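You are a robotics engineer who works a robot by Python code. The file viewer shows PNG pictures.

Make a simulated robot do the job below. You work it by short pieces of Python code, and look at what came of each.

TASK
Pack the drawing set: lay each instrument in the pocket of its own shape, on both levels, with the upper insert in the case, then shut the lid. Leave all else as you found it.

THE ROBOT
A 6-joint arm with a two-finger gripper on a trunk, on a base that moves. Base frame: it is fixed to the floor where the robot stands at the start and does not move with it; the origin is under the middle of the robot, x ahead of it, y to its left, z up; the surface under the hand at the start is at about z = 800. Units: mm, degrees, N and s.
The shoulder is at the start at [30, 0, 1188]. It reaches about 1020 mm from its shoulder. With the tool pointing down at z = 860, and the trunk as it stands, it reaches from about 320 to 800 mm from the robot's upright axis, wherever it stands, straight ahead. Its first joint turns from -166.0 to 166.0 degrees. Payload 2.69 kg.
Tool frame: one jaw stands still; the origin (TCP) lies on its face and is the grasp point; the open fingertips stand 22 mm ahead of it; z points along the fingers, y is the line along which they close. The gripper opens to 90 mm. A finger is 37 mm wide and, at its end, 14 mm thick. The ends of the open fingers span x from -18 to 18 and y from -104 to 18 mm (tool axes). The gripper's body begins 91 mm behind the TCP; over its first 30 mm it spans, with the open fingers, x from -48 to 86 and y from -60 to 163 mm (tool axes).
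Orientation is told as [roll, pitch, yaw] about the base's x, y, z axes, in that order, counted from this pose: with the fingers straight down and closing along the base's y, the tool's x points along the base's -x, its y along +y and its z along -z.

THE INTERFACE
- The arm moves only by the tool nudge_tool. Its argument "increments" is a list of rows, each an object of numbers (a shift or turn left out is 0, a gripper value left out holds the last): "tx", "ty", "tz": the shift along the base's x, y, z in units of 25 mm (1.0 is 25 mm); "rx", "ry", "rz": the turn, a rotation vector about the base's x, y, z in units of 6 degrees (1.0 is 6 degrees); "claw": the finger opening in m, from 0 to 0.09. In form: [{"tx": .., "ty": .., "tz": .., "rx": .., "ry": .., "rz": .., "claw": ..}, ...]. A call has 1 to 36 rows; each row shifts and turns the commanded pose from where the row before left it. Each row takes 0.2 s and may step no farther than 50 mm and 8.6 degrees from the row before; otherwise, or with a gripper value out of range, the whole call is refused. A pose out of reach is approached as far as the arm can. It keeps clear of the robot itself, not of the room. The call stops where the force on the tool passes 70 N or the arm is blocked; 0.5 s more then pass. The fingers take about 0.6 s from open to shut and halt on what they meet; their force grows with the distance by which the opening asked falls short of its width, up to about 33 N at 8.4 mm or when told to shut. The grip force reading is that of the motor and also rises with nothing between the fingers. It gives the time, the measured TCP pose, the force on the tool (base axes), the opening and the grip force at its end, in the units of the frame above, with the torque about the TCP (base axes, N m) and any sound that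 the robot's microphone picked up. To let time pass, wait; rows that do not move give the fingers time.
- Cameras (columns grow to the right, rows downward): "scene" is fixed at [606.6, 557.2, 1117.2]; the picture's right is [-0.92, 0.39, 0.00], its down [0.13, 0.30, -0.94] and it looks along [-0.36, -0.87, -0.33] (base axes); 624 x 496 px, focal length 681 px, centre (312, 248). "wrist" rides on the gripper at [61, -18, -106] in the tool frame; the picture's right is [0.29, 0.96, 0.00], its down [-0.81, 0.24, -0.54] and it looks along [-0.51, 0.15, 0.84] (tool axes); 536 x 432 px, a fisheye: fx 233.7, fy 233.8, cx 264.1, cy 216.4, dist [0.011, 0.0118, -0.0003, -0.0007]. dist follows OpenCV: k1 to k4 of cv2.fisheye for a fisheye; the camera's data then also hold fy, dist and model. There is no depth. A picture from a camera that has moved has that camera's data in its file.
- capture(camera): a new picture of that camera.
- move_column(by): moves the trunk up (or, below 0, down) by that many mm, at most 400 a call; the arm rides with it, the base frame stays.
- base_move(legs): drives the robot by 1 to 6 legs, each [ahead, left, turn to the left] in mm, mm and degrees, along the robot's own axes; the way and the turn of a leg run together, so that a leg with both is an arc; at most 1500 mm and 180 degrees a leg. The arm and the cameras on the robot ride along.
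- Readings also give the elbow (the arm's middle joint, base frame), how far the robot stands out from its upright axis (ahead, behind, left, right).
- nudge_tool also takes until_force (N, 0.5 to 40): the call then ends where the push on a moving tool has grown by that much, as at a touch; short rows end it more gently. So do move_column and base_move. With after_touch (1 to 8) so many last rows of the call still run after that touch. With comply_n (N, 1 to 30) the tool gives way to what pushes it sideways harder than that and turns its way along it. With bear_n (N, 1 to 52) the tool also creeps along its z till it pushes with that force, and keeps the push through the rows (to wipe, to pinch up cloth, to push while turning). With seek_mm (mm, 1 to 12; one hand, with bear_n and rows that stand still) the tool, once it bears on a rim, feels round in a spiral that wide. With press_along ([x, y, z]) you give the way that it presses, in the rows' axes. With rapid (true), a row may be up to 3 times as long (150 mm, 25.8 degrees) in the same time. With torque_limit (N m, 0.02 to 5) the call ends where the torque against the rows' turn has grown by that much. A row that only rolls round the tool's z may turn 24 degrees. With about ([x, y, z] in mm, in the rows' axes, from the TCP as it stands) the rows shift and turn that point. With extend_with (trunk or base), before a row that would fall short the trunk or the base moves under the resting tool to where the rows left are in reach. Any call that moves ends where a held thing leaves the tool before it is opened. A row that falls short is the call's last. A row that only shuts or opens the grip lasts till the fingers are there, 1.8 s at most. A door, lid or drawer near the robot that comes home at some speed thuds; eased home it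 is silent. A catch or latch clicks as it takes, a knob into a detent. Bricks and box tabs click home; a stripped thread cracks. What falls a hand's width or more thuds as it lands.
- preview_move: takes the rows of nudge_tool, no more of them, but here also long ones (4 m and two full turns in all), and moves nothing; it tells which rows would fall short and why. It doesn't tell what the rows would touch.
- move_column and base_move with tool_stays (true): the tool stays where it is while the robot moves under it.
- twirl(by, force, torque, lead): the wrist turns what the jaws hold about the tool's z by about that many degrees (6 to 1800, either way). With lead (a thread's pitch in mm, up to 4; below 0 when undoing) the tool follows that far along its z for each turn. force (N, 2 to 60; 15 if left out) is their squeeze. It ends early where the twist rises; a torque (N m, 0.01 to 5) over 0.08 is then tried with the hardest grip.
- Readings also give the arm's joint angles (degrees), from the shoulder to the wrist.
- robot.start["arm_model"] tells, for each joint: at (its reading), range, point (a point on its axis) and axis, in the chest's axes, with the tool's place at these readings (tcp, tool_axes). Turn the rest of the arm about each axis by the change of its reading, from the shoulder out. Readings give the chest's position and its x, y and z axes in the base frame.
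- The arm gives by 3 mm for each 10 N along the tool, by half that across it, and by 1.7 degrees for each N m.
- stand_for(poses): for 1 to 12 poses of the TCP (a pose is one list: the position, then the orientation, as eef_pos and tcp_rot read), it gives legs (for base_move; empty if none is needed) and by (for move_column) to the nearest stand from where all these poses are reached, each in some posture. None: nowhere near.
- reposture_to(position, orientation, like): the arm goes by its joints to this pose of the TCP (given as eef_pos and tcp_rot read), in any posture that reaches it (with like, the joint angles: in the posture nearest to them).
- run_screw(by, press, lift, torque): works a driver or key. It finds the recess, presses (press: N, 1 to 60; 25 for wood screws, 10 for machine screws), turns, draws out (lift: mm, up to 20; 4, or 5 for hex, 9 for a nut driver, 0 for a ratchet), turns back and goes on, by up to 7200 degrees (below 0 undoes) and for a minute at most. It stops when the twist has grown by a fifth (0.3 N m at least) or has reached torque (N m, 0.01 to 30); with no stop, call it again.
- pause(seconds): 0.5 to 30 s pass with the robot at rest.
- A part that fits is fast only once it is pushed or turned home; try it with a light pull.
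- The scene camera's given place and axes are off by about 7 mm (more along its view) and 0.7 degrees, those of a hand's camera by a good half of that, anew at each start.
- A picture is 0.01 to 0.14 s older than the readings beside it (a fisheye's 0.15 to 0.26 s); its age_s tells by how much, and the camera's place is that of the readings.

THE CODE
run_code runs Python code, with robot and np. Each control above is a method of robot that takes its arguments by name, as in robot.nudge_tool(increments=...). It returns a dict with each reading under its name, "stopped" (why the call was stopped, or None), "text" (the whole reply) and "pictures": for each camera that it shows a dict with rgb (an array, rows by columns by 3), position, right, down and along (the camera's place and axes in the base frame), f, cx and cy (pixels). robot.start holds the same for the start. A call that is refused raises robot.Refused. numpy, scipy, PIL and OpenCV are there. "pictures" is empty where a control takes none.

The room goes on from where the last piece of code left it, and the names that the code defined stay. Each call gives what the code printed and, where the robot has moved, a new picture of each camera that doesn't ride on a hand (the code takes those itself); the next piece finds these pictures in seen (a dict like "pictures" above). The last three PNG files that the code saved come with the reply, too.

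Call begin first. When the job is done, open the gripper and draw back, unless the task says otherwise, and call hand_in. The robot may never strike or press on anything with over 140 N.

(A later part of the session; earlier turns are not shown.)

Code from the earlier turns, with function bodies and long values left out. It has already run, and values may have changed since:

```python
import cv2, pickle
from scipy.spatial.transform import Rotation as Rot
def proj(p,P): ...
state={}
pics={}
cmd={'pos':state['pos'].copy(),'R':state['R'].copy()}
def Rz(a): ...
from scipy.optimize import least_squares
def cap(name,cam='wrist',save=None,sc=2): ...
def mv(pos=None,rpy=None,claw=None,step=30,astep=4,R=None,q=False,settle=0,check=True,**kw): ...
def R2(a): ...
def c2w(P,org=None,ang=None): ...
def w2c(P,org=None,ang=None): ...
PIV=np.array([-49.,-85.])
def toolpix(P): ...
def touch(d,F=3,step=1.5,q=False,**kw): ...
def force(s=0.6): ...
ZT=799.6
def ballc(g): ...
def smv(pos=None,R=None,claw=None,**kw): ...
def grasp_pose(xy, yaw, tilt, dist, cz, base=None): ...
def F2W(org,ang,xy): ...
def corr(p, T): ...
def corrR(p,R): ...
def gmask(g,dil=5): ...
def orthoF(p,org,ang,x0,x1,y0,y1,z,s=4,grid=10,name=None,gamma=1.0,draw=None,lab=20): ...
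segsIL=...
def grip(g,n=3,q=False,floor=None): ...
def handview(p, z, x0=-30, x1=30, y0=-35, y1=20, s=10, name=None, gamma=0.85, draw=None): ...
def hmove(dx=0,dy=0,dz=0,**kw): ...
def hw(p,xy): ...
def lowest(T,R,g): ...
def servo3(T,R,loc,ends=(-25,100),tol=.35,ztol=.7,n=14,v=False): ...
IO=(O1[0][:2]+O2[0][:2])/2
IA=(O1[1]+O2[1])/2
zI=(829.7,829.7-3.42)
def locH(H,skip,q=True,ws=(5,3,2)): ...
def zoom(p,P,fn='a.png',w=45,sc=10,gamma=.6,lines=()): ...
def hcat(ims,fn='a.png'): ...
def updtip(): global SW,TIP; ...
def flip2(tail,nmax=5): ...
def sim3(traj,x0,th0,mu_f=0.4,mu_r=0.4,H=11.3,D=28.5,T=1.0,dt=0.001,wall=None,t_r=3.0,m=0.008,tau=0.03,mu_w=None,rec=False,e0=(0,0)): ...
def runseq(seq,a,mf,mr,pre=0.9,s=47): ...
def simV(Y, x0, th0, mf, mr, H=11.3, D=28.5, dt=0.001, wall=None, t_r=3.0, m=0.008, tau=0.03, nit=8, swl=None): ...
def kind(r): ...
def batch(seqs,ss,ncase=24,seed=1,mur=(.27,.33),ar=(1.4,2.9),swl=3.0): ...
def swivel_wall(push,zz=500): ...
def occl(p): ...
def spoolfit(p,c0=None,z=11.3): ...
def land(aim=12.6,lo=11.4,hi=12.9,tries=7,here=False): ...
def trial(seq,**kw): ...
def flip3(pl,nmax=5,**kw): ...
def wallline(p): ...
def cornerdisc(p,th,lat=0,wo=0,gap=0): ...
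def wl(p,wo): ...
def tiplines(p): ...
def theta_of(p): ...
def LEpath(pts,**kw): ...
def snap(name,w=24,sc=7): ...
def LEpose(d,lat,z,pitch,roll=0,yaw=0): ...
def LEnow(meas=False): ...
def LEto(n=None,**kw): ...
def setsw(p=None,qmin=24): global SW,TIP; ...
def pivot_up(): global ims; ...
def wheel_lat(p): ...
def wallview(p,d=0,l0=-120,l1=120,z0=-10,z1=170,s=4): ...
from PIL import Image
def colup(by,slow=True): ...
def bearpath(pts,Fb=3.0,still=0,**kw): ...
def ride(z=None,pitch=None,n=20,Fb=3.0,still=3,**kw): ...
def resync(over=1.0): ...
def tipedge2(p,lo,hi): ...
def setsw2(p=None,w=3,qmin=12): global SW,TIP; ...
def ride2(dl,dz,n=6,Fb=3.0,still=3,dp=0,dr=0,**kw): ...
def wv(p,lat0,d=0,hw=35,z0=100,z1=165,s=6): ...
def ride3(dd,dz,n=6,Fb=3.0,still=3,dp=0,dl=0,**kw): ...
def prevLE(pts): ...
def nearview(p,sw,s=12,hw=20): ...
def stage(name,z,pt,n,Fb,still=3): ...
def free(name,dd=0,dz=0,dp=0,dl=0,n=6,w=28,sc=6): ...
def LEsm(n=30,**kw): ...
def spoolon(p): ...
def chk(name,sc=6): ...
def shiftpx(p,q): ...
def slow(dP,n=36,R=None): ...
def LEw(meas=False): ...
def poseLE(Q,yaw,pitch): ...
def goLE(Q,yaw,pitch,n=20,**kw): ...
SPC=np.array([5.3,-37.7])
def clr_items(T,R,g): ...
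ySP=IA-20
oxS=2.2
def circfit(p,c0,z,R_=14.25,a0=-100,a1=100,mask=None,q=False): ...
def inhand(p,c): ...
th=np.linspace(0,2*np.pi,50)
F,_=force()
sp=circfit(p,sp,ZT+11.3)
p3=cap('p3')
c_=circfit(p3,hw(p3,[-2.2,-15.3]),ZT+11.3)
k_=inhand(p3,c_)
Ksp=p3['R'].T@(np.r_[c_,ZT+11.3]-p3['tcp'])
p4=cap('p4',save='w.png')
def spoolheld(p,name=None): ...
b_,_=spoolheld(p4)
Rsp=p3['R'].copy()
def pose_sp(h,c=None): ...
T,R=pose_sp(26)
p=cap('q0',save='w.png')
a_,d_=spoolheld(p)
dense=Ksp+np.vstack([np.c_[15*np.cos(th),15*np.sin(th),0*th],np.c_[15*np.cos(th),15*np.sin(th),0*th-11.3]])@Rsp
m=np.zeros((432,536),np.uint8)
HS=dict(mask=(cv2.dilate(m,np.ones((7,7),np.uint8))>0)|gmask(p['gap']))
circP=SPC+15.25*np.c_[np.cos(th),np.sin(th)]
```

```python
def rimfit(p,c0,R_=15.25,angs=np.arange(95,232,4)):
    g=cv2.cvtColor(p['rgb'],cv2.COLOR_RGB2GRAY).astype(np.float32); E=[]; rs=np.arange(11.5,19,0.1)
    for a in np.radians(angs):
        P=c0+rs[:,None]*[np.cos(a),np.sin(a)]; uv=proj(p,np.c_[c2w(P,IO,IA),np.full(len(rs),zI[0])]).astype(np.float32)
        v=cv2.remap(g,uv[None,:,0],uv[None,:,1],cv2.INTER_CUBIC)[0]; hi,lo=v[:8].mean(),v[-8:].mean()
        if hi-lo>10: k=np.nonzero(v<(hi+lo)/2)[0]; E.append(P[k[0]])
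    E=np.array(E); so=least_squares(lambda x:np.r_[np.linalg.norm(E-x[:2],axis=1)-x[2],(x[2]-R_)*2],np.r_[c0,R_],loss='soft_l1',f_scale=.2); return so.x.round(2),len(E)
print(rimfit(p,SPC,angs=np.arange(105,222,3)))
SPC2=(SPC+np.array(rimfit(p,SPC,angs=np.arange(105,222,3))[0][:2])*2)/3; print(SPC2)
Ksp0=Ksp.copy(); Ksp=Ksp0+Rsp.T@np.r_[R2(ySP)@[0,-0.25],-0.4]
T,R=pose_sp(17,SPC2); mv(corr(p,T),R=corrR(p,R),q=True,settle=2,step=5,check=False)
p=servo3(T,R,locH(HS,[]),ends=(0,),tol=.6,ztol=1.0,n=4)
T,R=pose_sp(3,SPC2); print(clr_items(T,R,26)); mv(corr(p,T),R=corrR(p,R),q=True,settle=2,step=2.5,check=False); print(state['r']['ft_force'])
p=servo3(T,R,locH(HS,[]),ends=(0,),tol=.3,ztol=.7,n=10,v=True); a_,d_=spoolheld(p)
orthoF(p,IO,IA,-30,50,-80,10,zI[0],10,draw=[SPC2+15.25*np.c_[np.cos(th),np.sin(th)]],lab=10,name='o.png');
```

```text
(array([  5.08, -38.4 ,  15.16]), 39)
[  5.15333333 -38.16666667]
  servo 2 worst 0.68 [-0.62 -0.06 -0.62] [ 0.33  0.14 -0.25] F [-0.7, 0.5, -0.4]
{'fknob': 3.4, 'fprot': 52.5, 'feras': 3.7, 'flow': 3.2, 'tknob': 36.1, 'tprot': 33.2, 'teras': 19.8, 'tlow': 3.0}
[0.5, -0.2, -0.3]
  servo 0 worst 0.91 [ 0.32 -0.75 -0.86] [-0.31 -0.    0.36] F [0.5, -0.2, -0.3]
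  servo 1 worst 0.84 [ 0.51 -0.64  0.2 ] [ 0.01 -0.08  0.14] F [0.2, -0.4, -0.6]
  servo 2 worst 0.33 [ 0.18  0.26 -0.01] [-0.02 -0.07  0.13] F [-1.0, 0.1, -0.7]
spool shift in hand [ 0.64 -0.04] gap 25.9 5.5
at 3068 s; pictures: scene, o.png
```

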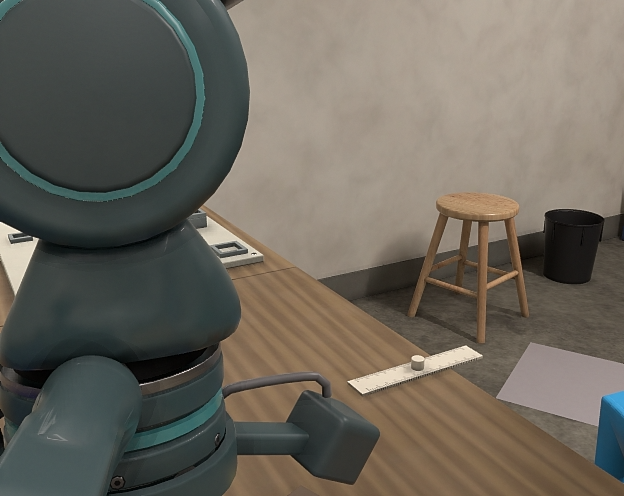

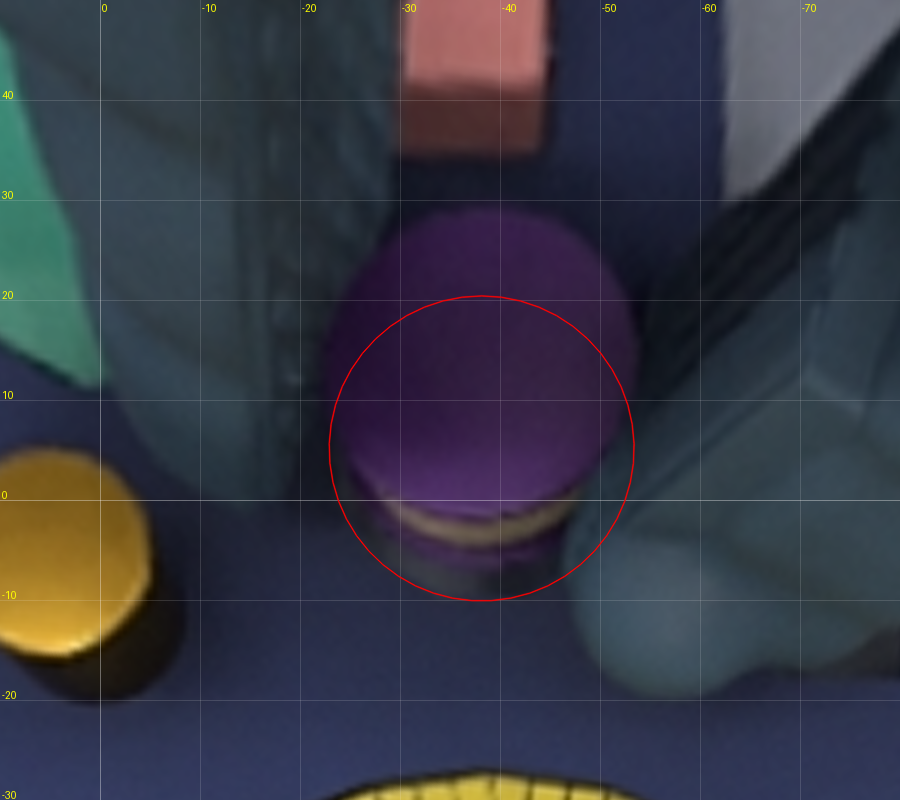

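```python
def spoolover(p,K,sc=14,w=34,gamma=.55,pocket=True):
    L=[]
    for dz,col in ((0,(255,0,0)),(-1.5,(255,128,0)),(-11.3,(0,255,0))):
        L.append((K+np.c_[14.25*np.cos(th),14.25*np.sin(th),0*th+dz],col))
    if pocket: L.append((np.c_[c2w(SPC2+15.25*np.c_[np.cos(th),np.sin(th)],IO,IA),0*th+zI[0]],(0,255,255)))
    return zoom(p,K-[0,0,4],fn=None,w=w,sc=sc,gamma=gamma,lines=L)
K=p['tcp']+p['R']@Ksp; print(w2c(K[:2],IO,IA),K[2]-zI[0],w2c(np.array(p['position'][:2]),IO,IA),p['position'][2]-zI[0])
hcat([spoolover(p3,p3['tcp']+p3['R']@Ksp0,sc=11,pocket=False),spoolover(p,K,sc=11)])
```

```text
[  4.90905899 -38.38609355] 14.314354222712609 [-59.38448095 -37.20581253] 127.16545129770338
at 3068 s; pictures: a.png
```

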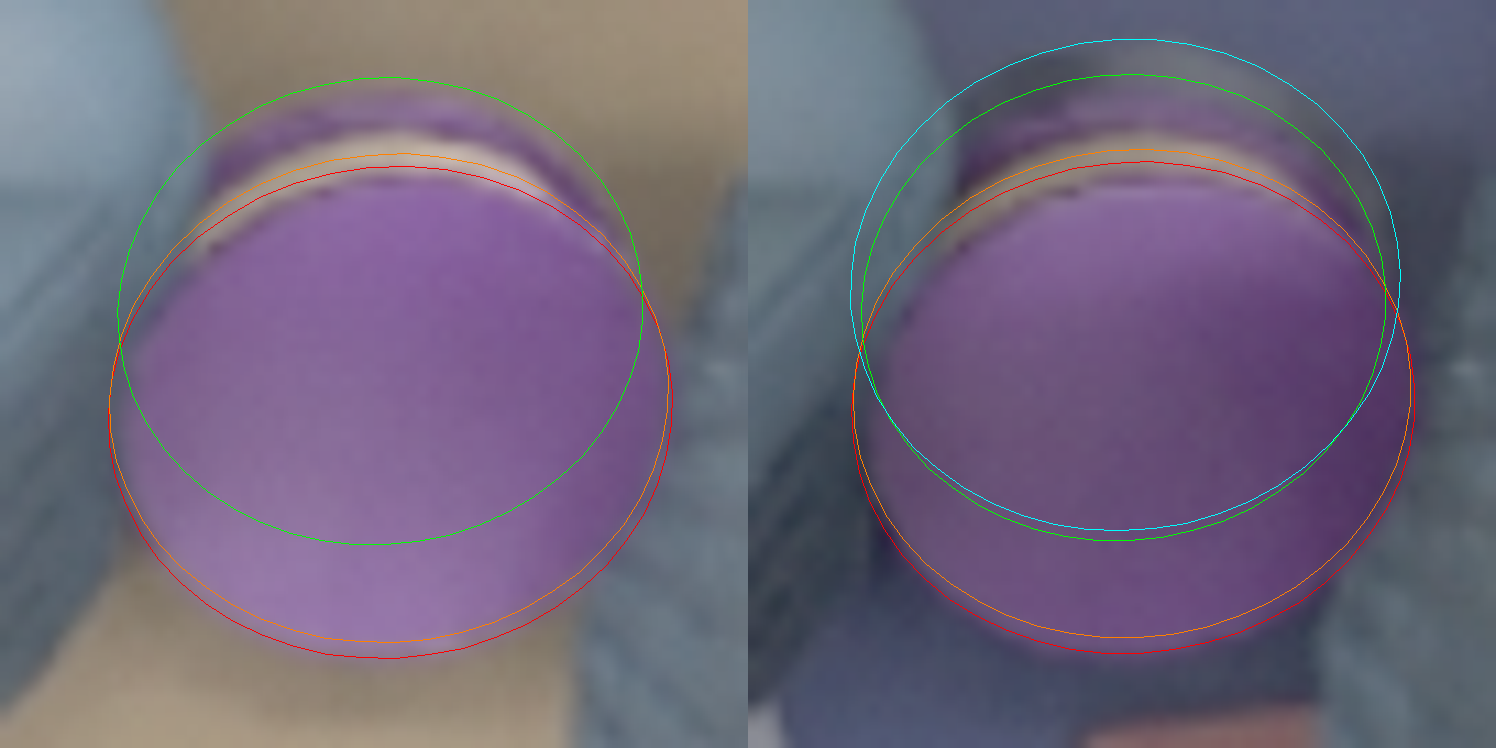

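```python
r=touch([0,0,-6],2.0,0.7); F,_=force(); print(F)
p=cap('q3'); locH(HS,[],q=False)(p); K=p['tcp']+p['R']@Ksp; print('centre',(w2c(K[:2],IO,IA)+[0.6,0.5]-SPC2).round(2),'bottom above insert',round(K[2]-11.3-zI[0],2))
spoolover(p,K,sc=11).save('a.png')
```

```text
touch [600.2, 384.5, 855.2] [7.3, -0.2, -15.4] F [0.3, 0.1, 0.7] gap 25.9 stopped stopped in row 5: the force on the tool 
[-0.2 -0.2  0.2]
loc n 80 inl 80 med 0.06 dv [-0.79  1.47 -2.28  0.58 -0.    0.12] sd [0.31 0.13 0.38] TCP [599.41 386.37 852.92]
centre [ 0.8  -0.44] bottom above insert 1.23
at 3070 s; pictures: scene, a.png
```

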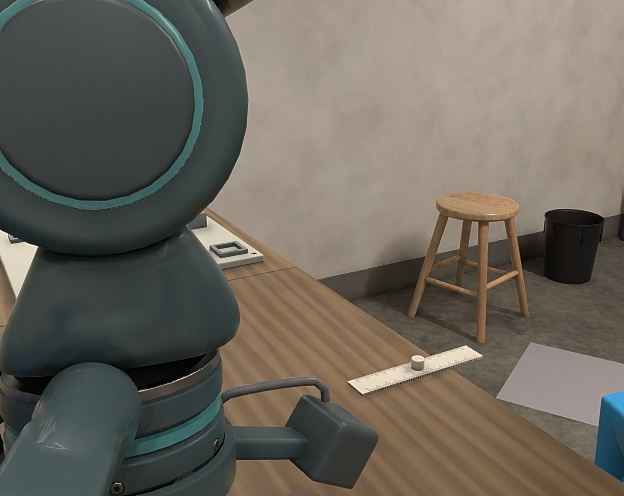

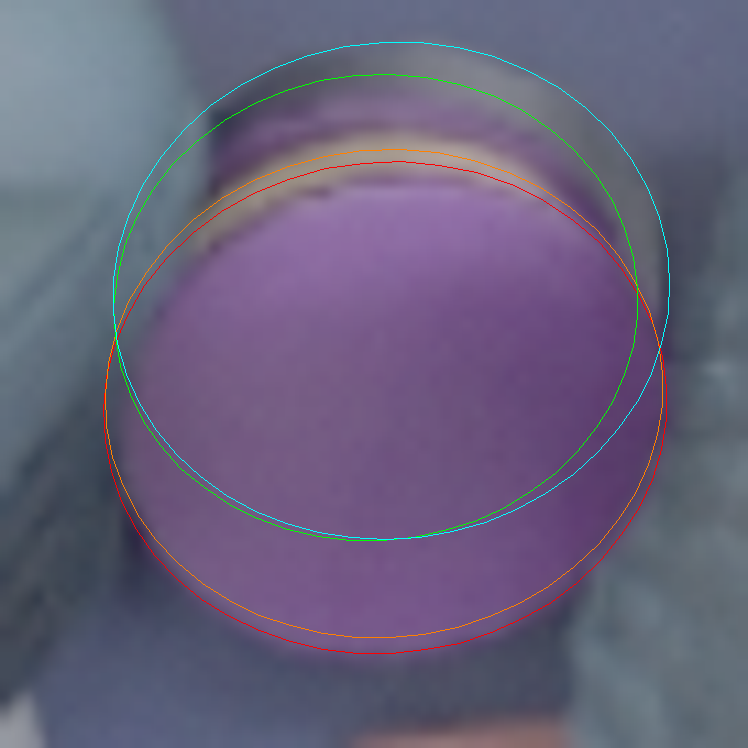

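```python
for i in range(5):
    K=p['tcp']+p['R']@Ksp; e=SPC2-(w2c(K[:2],IO,IA)+[0.6,0.5]); ez=1.0-(K[2]-11.3-zI[0]); print(e.round(2),round(ez,2),state['r']['ft_force'])
    if np.linalg.norm(e)<0.45: break
    mv(cmd['pos']+np.r_[R2(IA)@e*0.7,np.clip(ez*0.5,-.5,.5)],q=True,settle=2,step=2,check=False); p=cap('q3'); locH(HS,[])(p)
grip(30.5,3,floor=800); p5=cap('q5')
hmove(dz=1.0,dy=0.8,step=1,settle=0); hmove(dz=18,step=3,settle=0); mv(cmd['pos']+[0,0,22],q=True,settle=2)
p=cap('q6',save='w.png'); locH(None,[],q=False)(p)
c_=circfit(p,F2W(IO,IA,SPC2),zI[1]+11.3,R_=13.8); print(w2c(c_,IO,IA))
spoolover(p,np.r_[F2W(IO,IA,SPC2),zI[1]+11.3],sc=11).save('a.png')
```

```text
[-0.8   0.44] -0.23 [-0.2, -0.2, 0.2]
[-0.84  0.01] -0.33 [-0.7, -0.2, 1.0]
[-0.33 -0.65] -0.44 [0.4, 0.9, 1.4]
[-0.08  0.21] -0.27 [-0.7, -1.6, 1.8]
grip: gap 29.6 force 0.0 F [0.0, 1.9, 2.3] pos [599.1, 385.6, 853.3] None
loc n 83 inl 82 med 0.07 dv [-1.46 -0.34  0.91  0.76 -0.24  0.27] sd [0.38 0.42 0.55] TCP [598.34 384.86 895.31]
Traceback (most recent call last):
  File "code453", line 8, in <module>
    c_=circfit(p,F2W(IO,IA,SPC2),zI[1]+11.3,R_=13.8); print(w2c(c_,IO,IA))
  File "code444", line 12, in circfit
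    E=np.array(E); so=least_squares(lambda x:np.r_[np.linalg.norm(E-x[:2],axis=1)-x[2],(x[2]-R_)*1.5],np.r_[c,R_],loss='soft_l1',f_scale=.3); c=so.x[:2]
                      ~~~~~~~~~~~~~^^^^^^^^^^^^^^^^^^^^^^^^^^^^^^^^^^^^^^^^^^^^^^^^^^^^^^^^^^^^^^^^^^^^^^^^^^^^^^^^^^^^^^^^^^^^^^^^^^^^^^^^^
  File "code444", line 12, in <lambda>
    E=np.array(E); so=least_squares(lambda x:np.r_[np.linalg.norm(E-x[:2],axis=1)-x[2],(x[2]-R_)*1.5],np.r_[c,R_],loss='soft_l1',f_scale=.3); c=so.x[:2]
                                                                  ~^~~~~~
ValueError: operands could not be broadcast together with shapes (0,) (2,)
at 3076 s; pictures: scene, w.png
```

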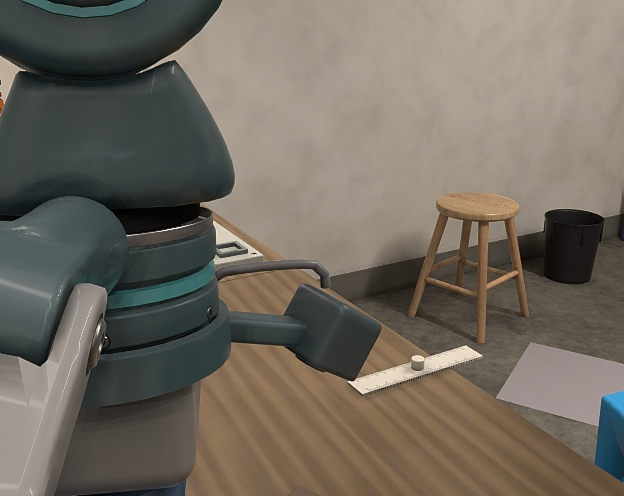

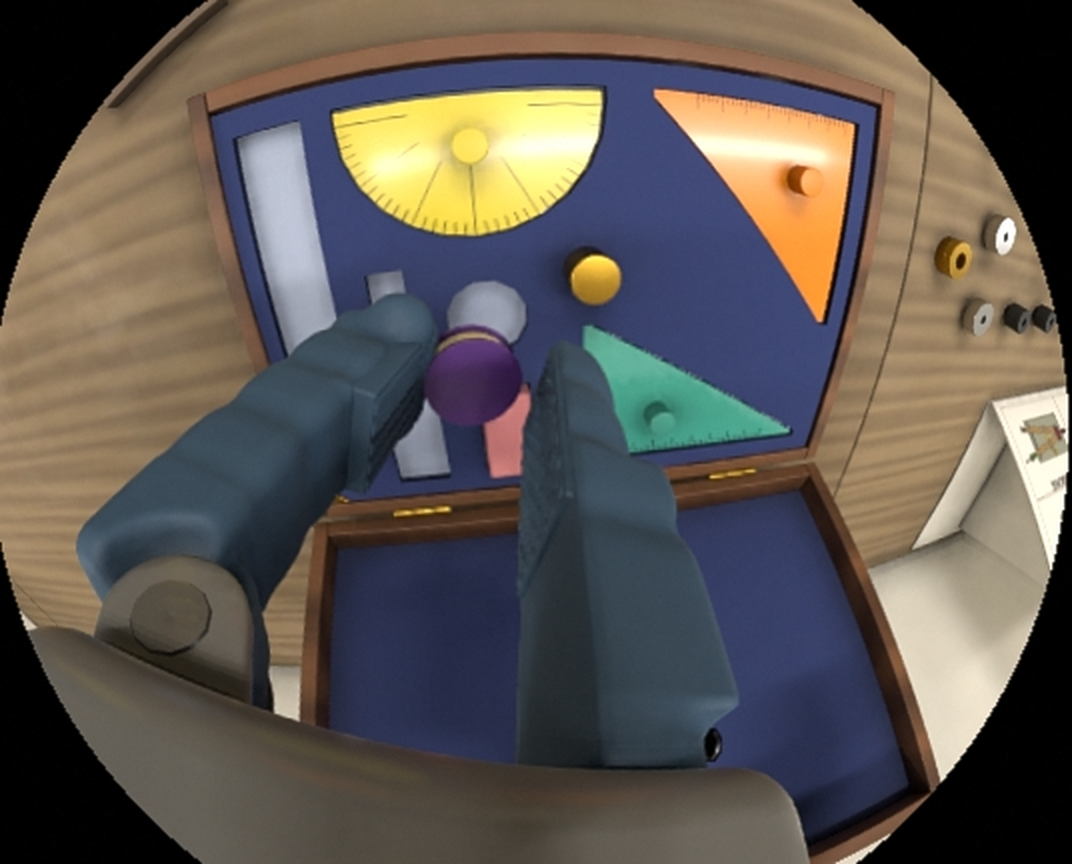

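```python
p6=p
r=grip(24,3); p7=cap('q7')
def rawzoom(p,u0=205,v0=135,w=90,h=90,sc=6,gamma=.55):
    im=(255*(p['rgb'][v0:v0+h,u0:u0+w]/255.)**gamma).astype(np.uint8); return Image.fromarray(im).resize((w*sc,h*sc),Image.BICUBIC)
hcat([rawzoom(pics['q3']),rawzoom(p5),rawzoom(p6)]); rawzoom(p7).save('b.png')
```

```text
grip: gap 25.6 force 6.6 F [1.1, 0.0, -0.3] pos [598.2, 383.8, 895.0] None
at 3077 s; pictures: scene, a.png, b.png
```

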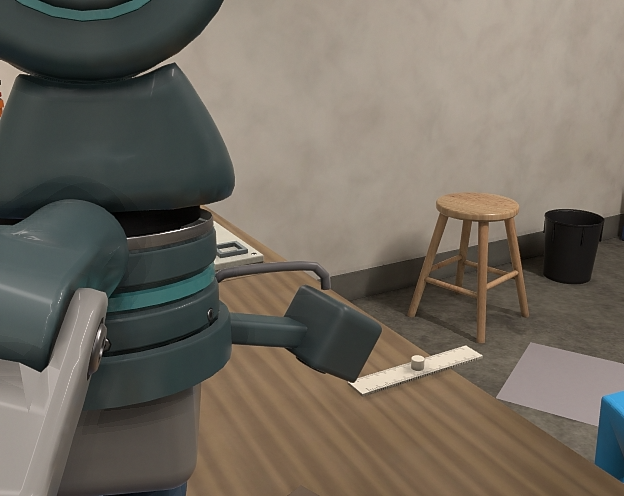

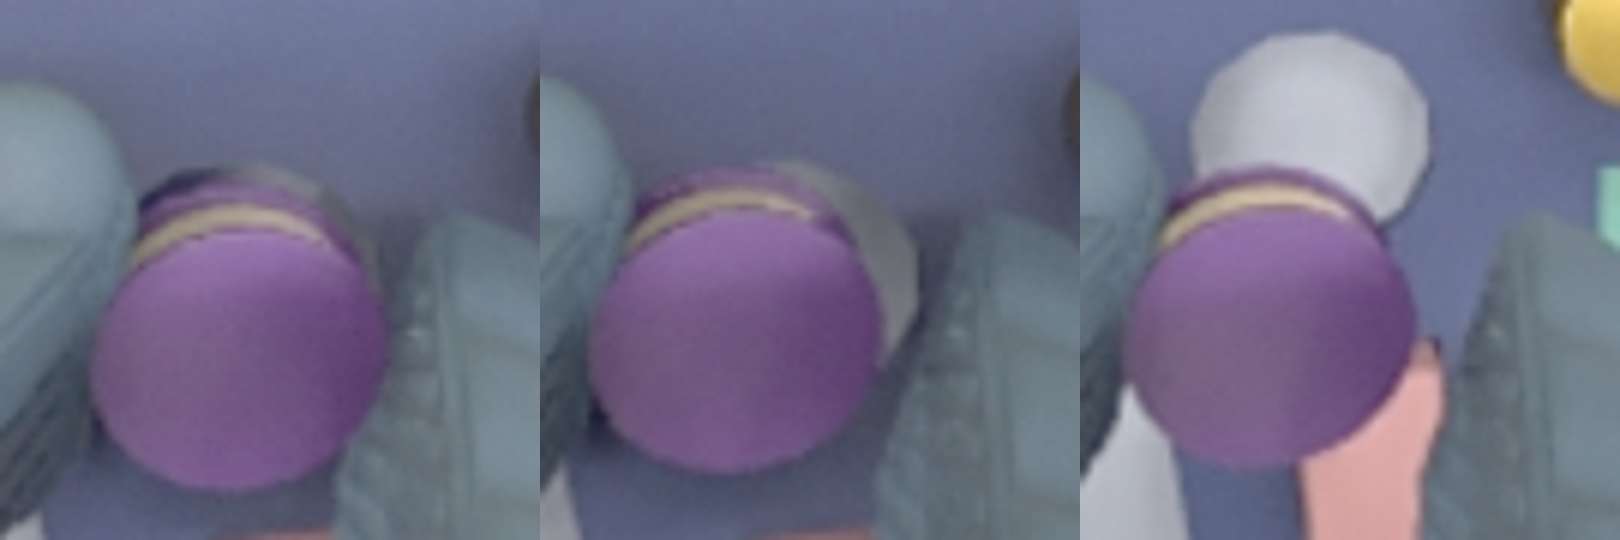

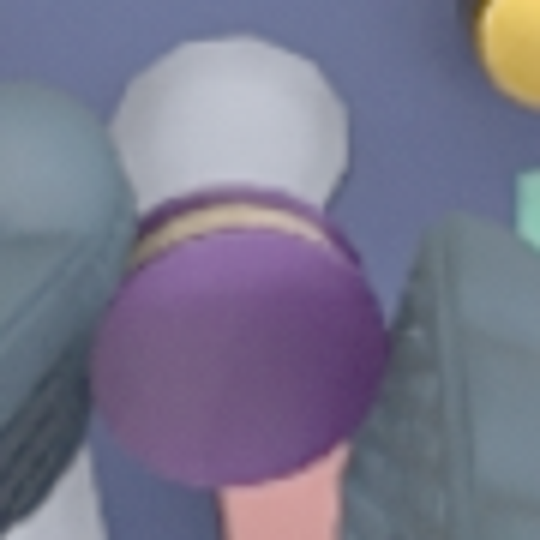

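```python
p=p7; locH(HS,[])(p)
T,R=pose_sp(17,SPC2); mv(corr(p,T),R=corrR(p,R),q=True,settle=2,step=5,check=False)
p=servo3(T,R,locH(HS,[]),ends=(0,),tol=.6,ztol=1.0,n=4)
T,R=pose_sp(5.5,SPC2+[-0.6,-0.5]); mv(corr(p,T),R=corrR(p,R),q=True,settle=2,step=2.5,check=False)
p=servo3(T,R,locH(HS,[]),ends=(0,),tol=.5,ztol=.7,n=6)
hy=np.r_[R2(ySP)@[0,1.],0]
print(clr_items(T+hy*7,R,33))
mv(cmd['pos']+hy*3.5,claw=30,q=True,step=1.2,settle=2,check=False); mv(cmd['pos']+hy*3.5,claw=33.5,q=True,step=1.2,settle=3,check=False)
p=cap('q8'); HS2=dict(mask=cv2.dilate(HS['mask'].astype(np.uint8),np.ones((5,25),np.uint8))>0); locH(HS2,[],q=False)(p); print(state['r']['finger_gap'],state['r']['ft_force'])
def thumbK(g,g0=25.9):
    # spool pose in the tool frame when it turns with the thumb
    a=np.arctan2(*(ballc(g)-PIV)[::-1])-np.arctan2(*(ballc(g0)-PIV)[::-1]); Rt=Rot.from_rotvec([a,0,0]).as_matrix(); P0=np.r_[0,PIV]
    Kc=Ksp+Rsp.T@np.r_[R2(IA)@[0.6,0.5],0]
    return P0+Rt@(Kc-P0),Rt@Rsp.T
def spoolover2(p,g,sc=11,w=36,R_=13.65):
    Kt,Rt=thumbK(g); K=p['tcp']+p['R']@Kt; Rm=p['R']@Rt; L=[]
    for dz,col in ((0,(255,0,0)),(-11.3,(0,255,0))): L.append((K+np.c_[R_*np.cos(th),R_*np.sin(th),0*th+dz]@Rm.T,col))
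    L.append((np.c_[c2w(SPC2+15.25*np.c_[np.cos(th),np.sin(th)],IO,IA),0*th+zI[0]],(0,255,255)))
    B=K-11.3*Rm[:,2]; print('bottom centre off',(w2c(B[:2],IO,IA)-SPC2).round(2),'height',round(B[2]-zI[0],2),'edge z',(L[1][0][:,2].min()-zI[0]).round(2),(L[1][0][:,2].max()-zI[0]).round(2),'tips',np.round(np.array(lowest(p['tcp'],p['R'],g))-zI[0],1))
    return zoom(p,K-[0,0,4],fn=None,w=w,sc=sc,gamma=.55,lines=L),B
I,B=spoolover2(p,state['r']['finger_gap']); I.save('a.png')
```

```text
servo 4 worst 0.45 [-0.13 -0.49 -0.34] [ 0.15 -0.17  0.1 ] F [-1.3, 1.0, 0.2]
  servo 4 worst 0.29 [-0.22 -0.13 -0.18] [-0.28 -0.07  0.08] F [0.6, 0.2, -0.9]
{'fknob': 3.0, 'fprot': 56.7, 'feras': 4.0, 'flow': 5.7, 'tknob': 36.5, 'tprot': 33.0, 'teras': 20.6, 'tlow': 4.1}
loc n 59 inl 59 med 0.06 dv [-0.21  2.9  -1.72  0.34 -0.    0.11] sd [0.36 0.18 0.43] TCP [600.29 394.6  856.38]
33.6 [0.7, 0.2, -0.3]
bottom centre off [-0.33 -0.41] height 1.01 edge z -0.15 2.17 tips [4.8 4.4]
at 3089 s; pictures: scene, a.png
```

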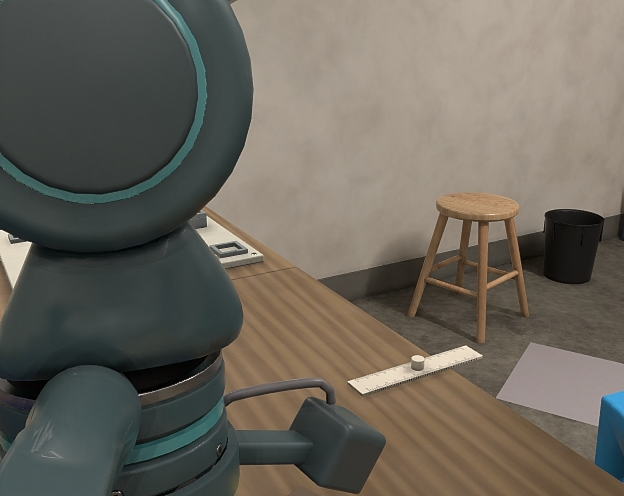

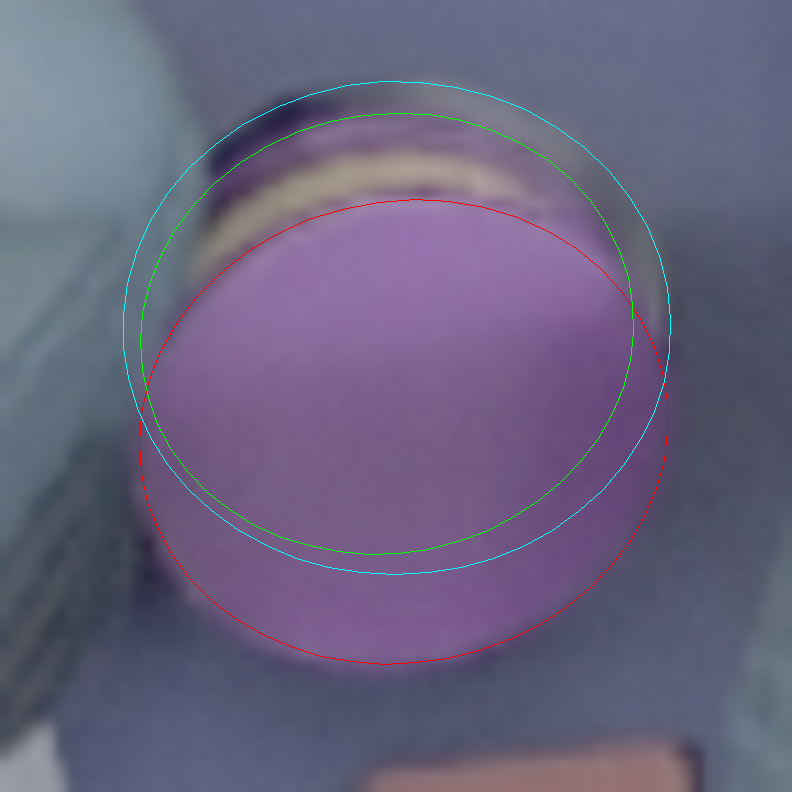

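```python
r=touch([0,0,-5.5],2.5,0.7); print(force())
p=cap('q9'); locH(HS2,[],q=False)(p); I1,B=spoolover2(p,state['r']['finger_gap'],sc=8)
hmove(dz=0.4,settle=0); r=mv(cmd['pos']-hy*4.0,q=True,step=0.8,settle=2,check=False); print(r['ft_force'])
p=cap('q10'); locH(HS2,[],q=False)(p); I2,B=spoolover2(p,state['r']['finger_gap'],sc=8)
hcat([I1,I2])
```

```text
touch [600.9, 393.9, 855.0] [7.3, -0.3, -14.8] F [0.5, -0.2, 1.4] gap 33.6 stopped stopped in row 6: the force on the tool 
(array([-0.8,  1. ,  1. ]), array([-0.05,  0.04, -0.04]))
loc n 59 inl 59 med 0.07 dv [-0.51  1.07 -1.59  0.27  0.    0.27] sd [0.37 0.17 0.43] TCP [600.79 394.47 853.41]
bottom centre off [ 0.18 -0.47] height -1.77 edge z -2.96 -0.58 tips [1.9 1.7]
[1.2, 0.5, 1.5]
loc n 62 inl 62 med 0.07 dv [ 0.96  1.61 -2.6   0.29 -0.01  0.18] sd [0.34 0.16 0.42] TCP [599.56 391.61 854.2 ]
bottom centre off [-1.15 -2.85] height -0.9 edge z -2.01 0.22 tips [2.7 2.5]
at 3093 s; pictures: scene, a.png
```

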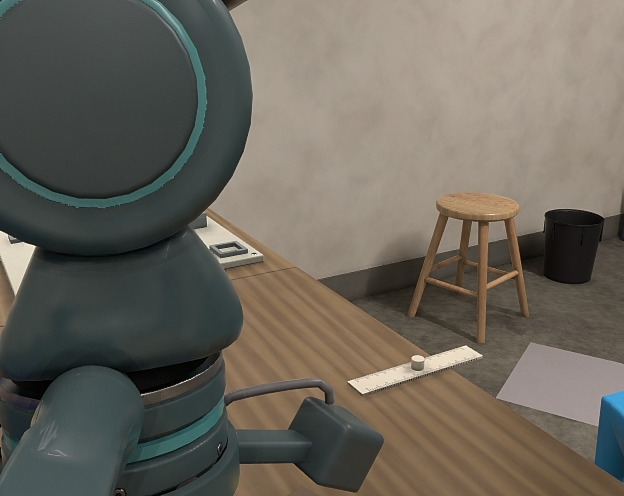

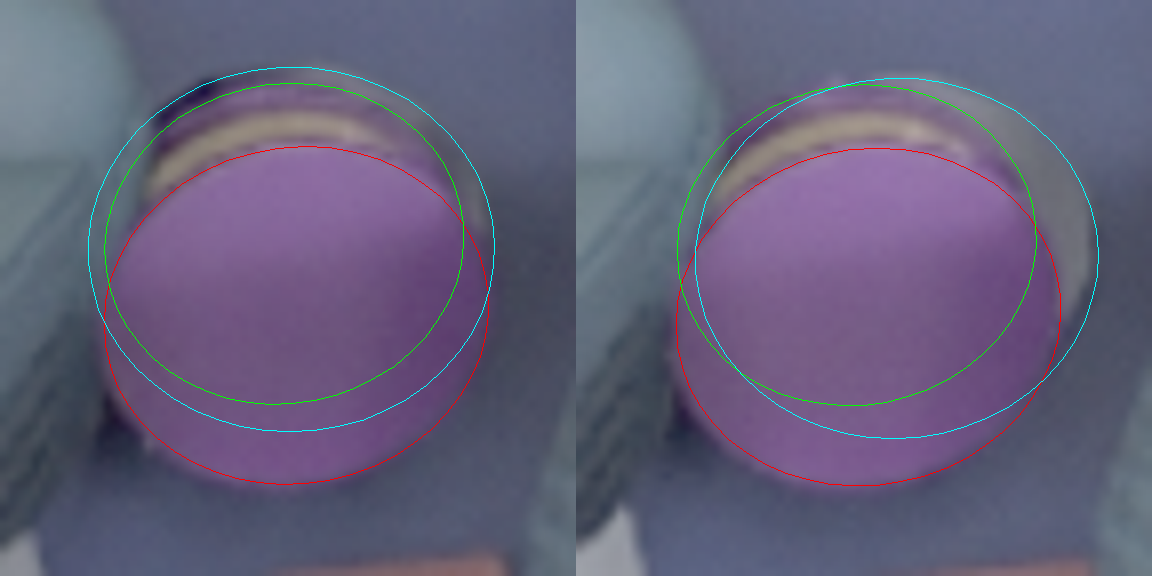

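```python
mv(cmd['pos']+[0,0,6.5],q=True,step=2,settle=0,check=False); mv(cmd['pos']+hy*3.2,q=True,step=2,settle=0,check=False)
print(clr_items(cmd['pos']+hy*8-[0,0,4],cmd['R'],41))
mv(cmd['pos']+hy*4,claw=37.5,q=True,step=1.4,settle=1,check=False); mv(cmd['pos']+hy*4,claw=41.5,q=True,step=1.4,settle=3,check=False)
HS3=dict(mask=cv2.dilate(HS['mask'].astype(np.uint8),np.ones((9,45),np.uint8))>0)
for i in range(6):
    p=cap('q11'); locH(HS3,[])(p); I,B=spoolover2(p,state['r']['finger_gap'],sc=10); e=F2W(IO,IA,SPC2)+hy[:2]*0.2-B[:2]
    if np.linalg.norm(e)<0.5: break
    mv(cmd['pos']+np.r_[e*.7,0],q=True,step=2,settle=2,check=False)
I.save('a.png'); Image.fromarray(p['rgb']).resize((1072,864),Image.BICUBIC).save('b.png'); print(state['r']['ft_force'],state['r']['finger_gap'])
```

```text
{'fknob': 3.0, 'fprot': 62.6, 'feras': 9.0, 'flow': 6.4, 'tknob': 36.4, 'tprot': 33.1, 'teras': 20.2, 'tlow': 4.7}
locate: too few 6
bottom centre off [-3.95 -4.88] height 3.99 edge z 1.5 6.47 tips [10.6  9.4]
bottom centre off [0.49 0.65] height 1.19 edge z -1.29 3.68 tips [7.9 6.6]
bottom centre off [1.01 0.01] height 1.6 edge z -0.89 4.08 tips [8.3 7. ]
bottom centre off [0.76 0.77] height 1.87 edge z -0.61 4.35 tips [8.6 7.3]
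bottom centre off [0.6  0.67] height 1.63 edge z -0.86 4.11 tips [8.3 7. ]
bottom centre off [ 0.33 -1.3 ] height 1.34 edge z -1.14 3.82 tips [8.  6.7]
[-0.3, 0.6, -0.5] 41.8
at 3102 s; pictures: scene, a.png, b.png
```

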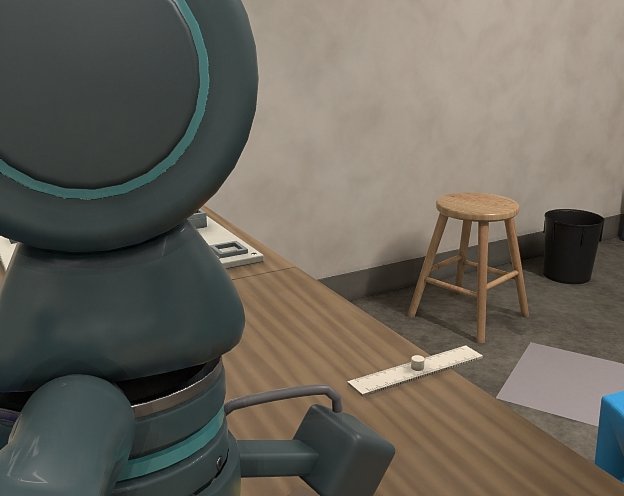

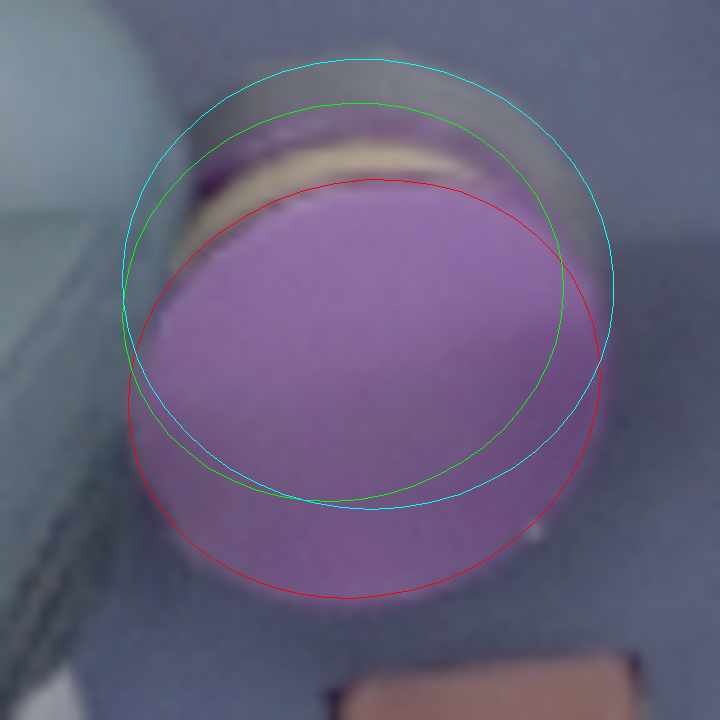

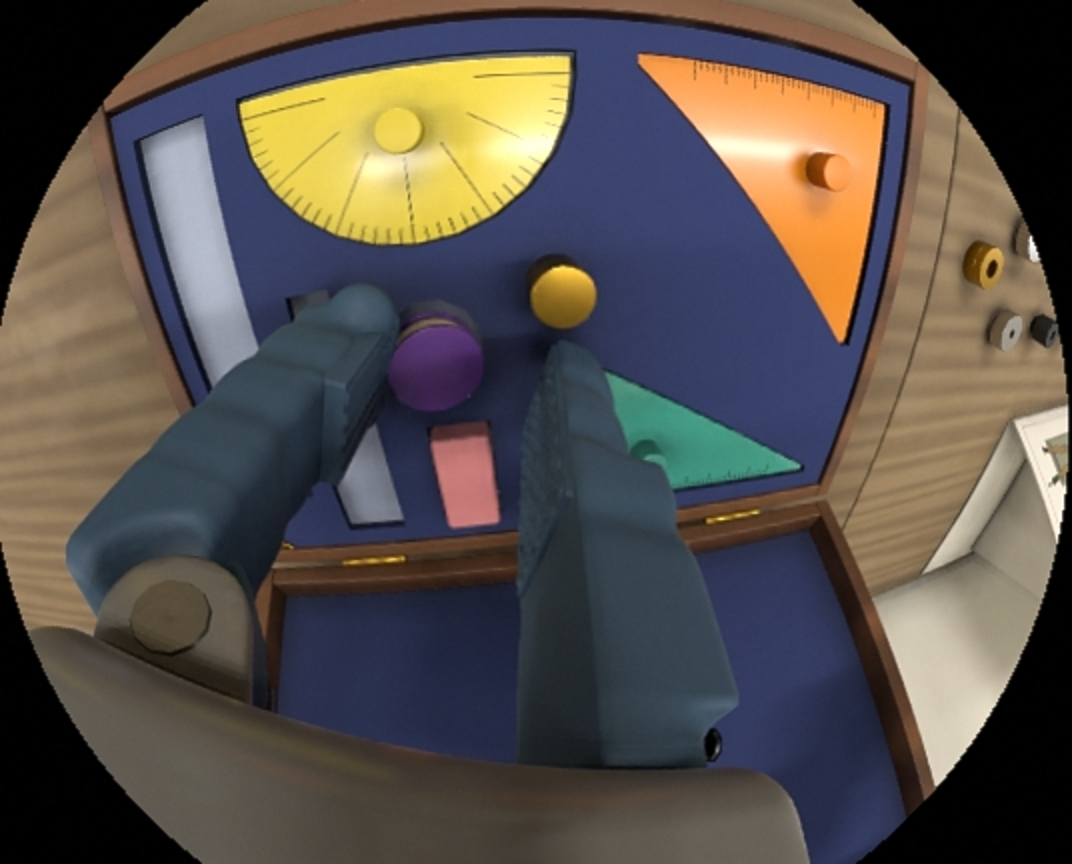

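```python
mv(cmd['pos']+np.r_[R2(IA)@[-0.7,-0.3],0],q=True,step=2,settle=1,check=False)
ims=[]
for k in range(8):
    hmove(dz=-1.0,step=.5,settle=0); force(0.5); F=np.array(state['r']['mean force'])
    p=cap('q12'); locH(HS3,[],ws=(8,5,3,2))(p); print(k,F.round(1),end=' '); I,B=spoolover2(p,state['r']['finger_gap'],sc=6)
    if k>=2: ims.append(I)
    if F[2]>4.5: break
hcat(ims[-4:])
```

```text
0 [ 0.1 -0.2  0.2] bottom centre off [-0.52  0.74] height 0.12 edge z -2.36 2.6 tips [6.8 5.5]
1 [-0.  -0.7 -0.2] bottom centre off [-1.04  0.19] height -0.33 edge z -2.81 2.15 tips [6.4 5. ]
2 [ 0.6 -0.4  0.5] bottom centre off [-0.74  0.55] height -1.56 edge z -3.97 0.85 tips [5.  3.7]
3 [ 0.7 -0.9  1.7] bottom centre off [-1.19 -0.22] height -2.78 edge z -5.26 -0.3 tips [3.8 2.6]
4 [0.3 0.6 1. ] bottom centre off [-0.86 -0.11] height -2.7 edge z -5.08 -0.32 tips [3.8 2.5]
5 [0.4 0.2 1.5] bottom centre off [-0.65 -0.23] height -4.14 edge z -6.54 -1.73 tips [2.3 1.1]
6 [-0.1 -0.6  3.7] bottom centre off [-0.83 -0.23] height -4.3 edge z -6.76 -1.84 tips [2.1 1. ]
7 [0.8 0.4 3. ] bottom centre off [-0.89 -0.73] height -4.54 edge z -7.05 -2.03 tips [1.9 0.9]
at 3112 s; pictures: scene, a.png
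```

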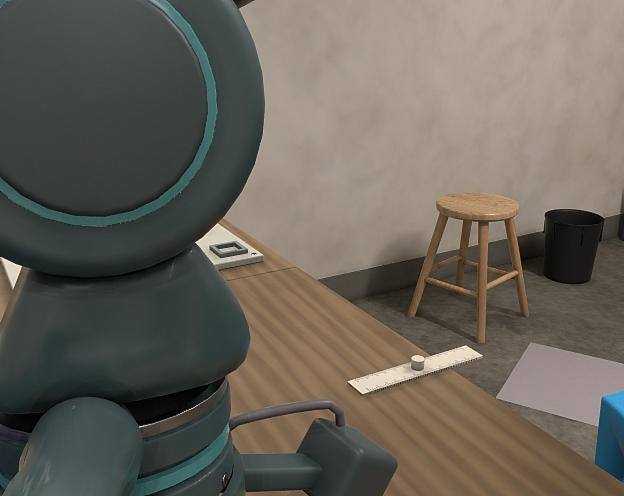

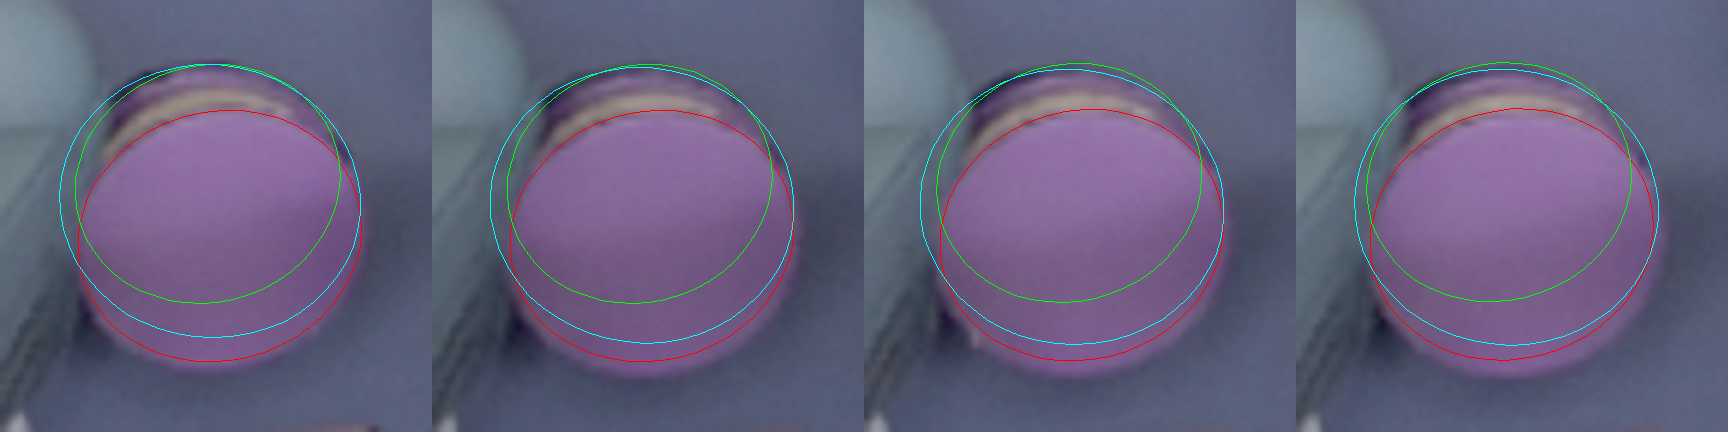

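```python
ims=[]
hmove(dz=0.9,settle=0)
for k in range(3):
    r=mv(cmd['pos']-hy*2.2,q=True,step=0.6,settle=1,check=False); force(0.5); F=np.array(state['r']['mean force'])
    p=cap('q13'); locH(HS3,[],ws=(8,5,3,2),q=False)(p); print(k,F.round(1),end=' '); I,B=spoolover2(p,state['r']['finger_gap'],sc=7); ims.append(I)
    if np.linalg.norm(F[:2])>4: break
hcat(ims)
```

```text
loc n 44 inl 44 med 0.05 dv [ 1.06 -1.15 -3.34  0.05  0.07  0.25] sd [0.56 0.53 1.16] TCP [601.56 402.65 853.86]
0 [0.6 0.1 1.4] bottom centre off [-1.39 -0.92] height -4.12 edge z -6.54 -1.7 tips [2.3 1.1]
loc n 44 inl 44 med 0.05 dv [ 0.89  0.61 -2.01  0.03  0.06  0.25] sd [0.54 0.51 1.11] TCP [601.49 401.51 853.59]
1 [0.3 1.2 3.4] bottom centre off [-1.62 -2.1 ] height -4.34 edge z -6.78 -1.89 tips [2.  0.9]
loc n 45 inl 45 med 0.05 dv [ 1.3   1.19 -2.14  0.03  0.02  0.09] sd [0.42 0.47 1.08] TCP [601.3  398.79 853.36]
2 [0.8 1.4 2.1] bottom centre off [-1.76 -3.97] height -4.39 edge z -6.71 -2.08 tips [1.8 0.6]
at 3117 s; pictures: scene, a.png
```

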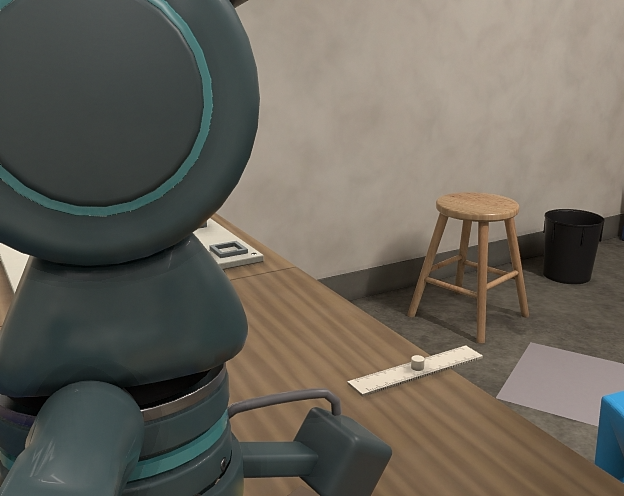

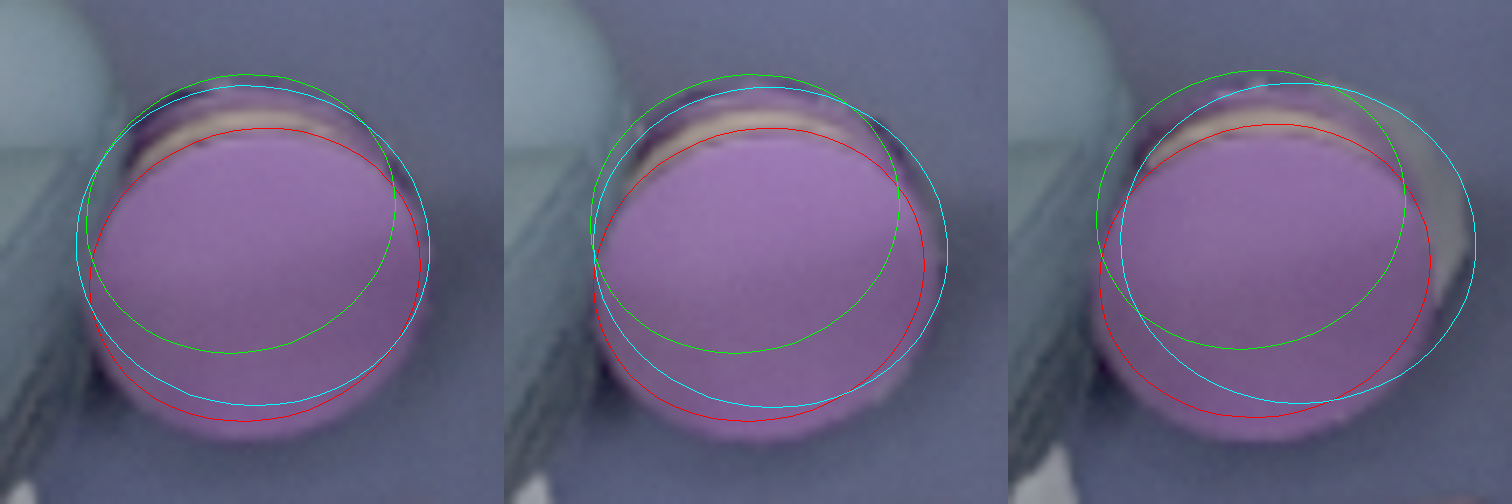

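```python
hx=np.r_[R2(ySP)@[1.,0],0]
ims=[]
r=mv(cmd['pos']+hy*5.2,q=True,step=0.8,settle=1,check=False)
def look3(k):
    force(0.5); F=np.array(state['r']['mean force']); p=cap('q14'); locH(HS3,[],ws=(8,5,3,2))(p); print(k,'F',np.r_[R2(-ySP)@F[:2],F[2]].round(1),end=' '); I,B=spoolover2(p,state['r']['finger_gap'],sc=5,w=40); ims.append(I); return p,F
p,F=look3('c')
print(clr_items(p['tcp']+hx*10,p['R'],41))
for k in range(3):
    r=mv(cmd['pos']+hx*3.0+hy*0.3*k,q=True,step=0.6,settle=1,check=False); p,F=look3(k)
    if np.linalg.norm(F[:2])>3.5: break
hcat(ims)
```

```text
c F [ 0.1 -0.9  2.3] bottom centre off [-1.23 -1.83] height -4.33 edge z -6.83 -1.83 tips [2.2 1.1]
{'fknob': 12.3, 'fprot': 69.0, 'feras': 6.0, 'flow': 2.2, 'tknob': 39.4, 'tprot': 42.2, 'teras': 16.0, 'tlow': 1.0}
0 F [-4.3  0.1  4.2] bottom centre off [ 0.99 -2.15] height -4.29 edge z -6.76 -1.83 tips [2.  0.9]
at 3121 s; pictures: scene, a.png
```

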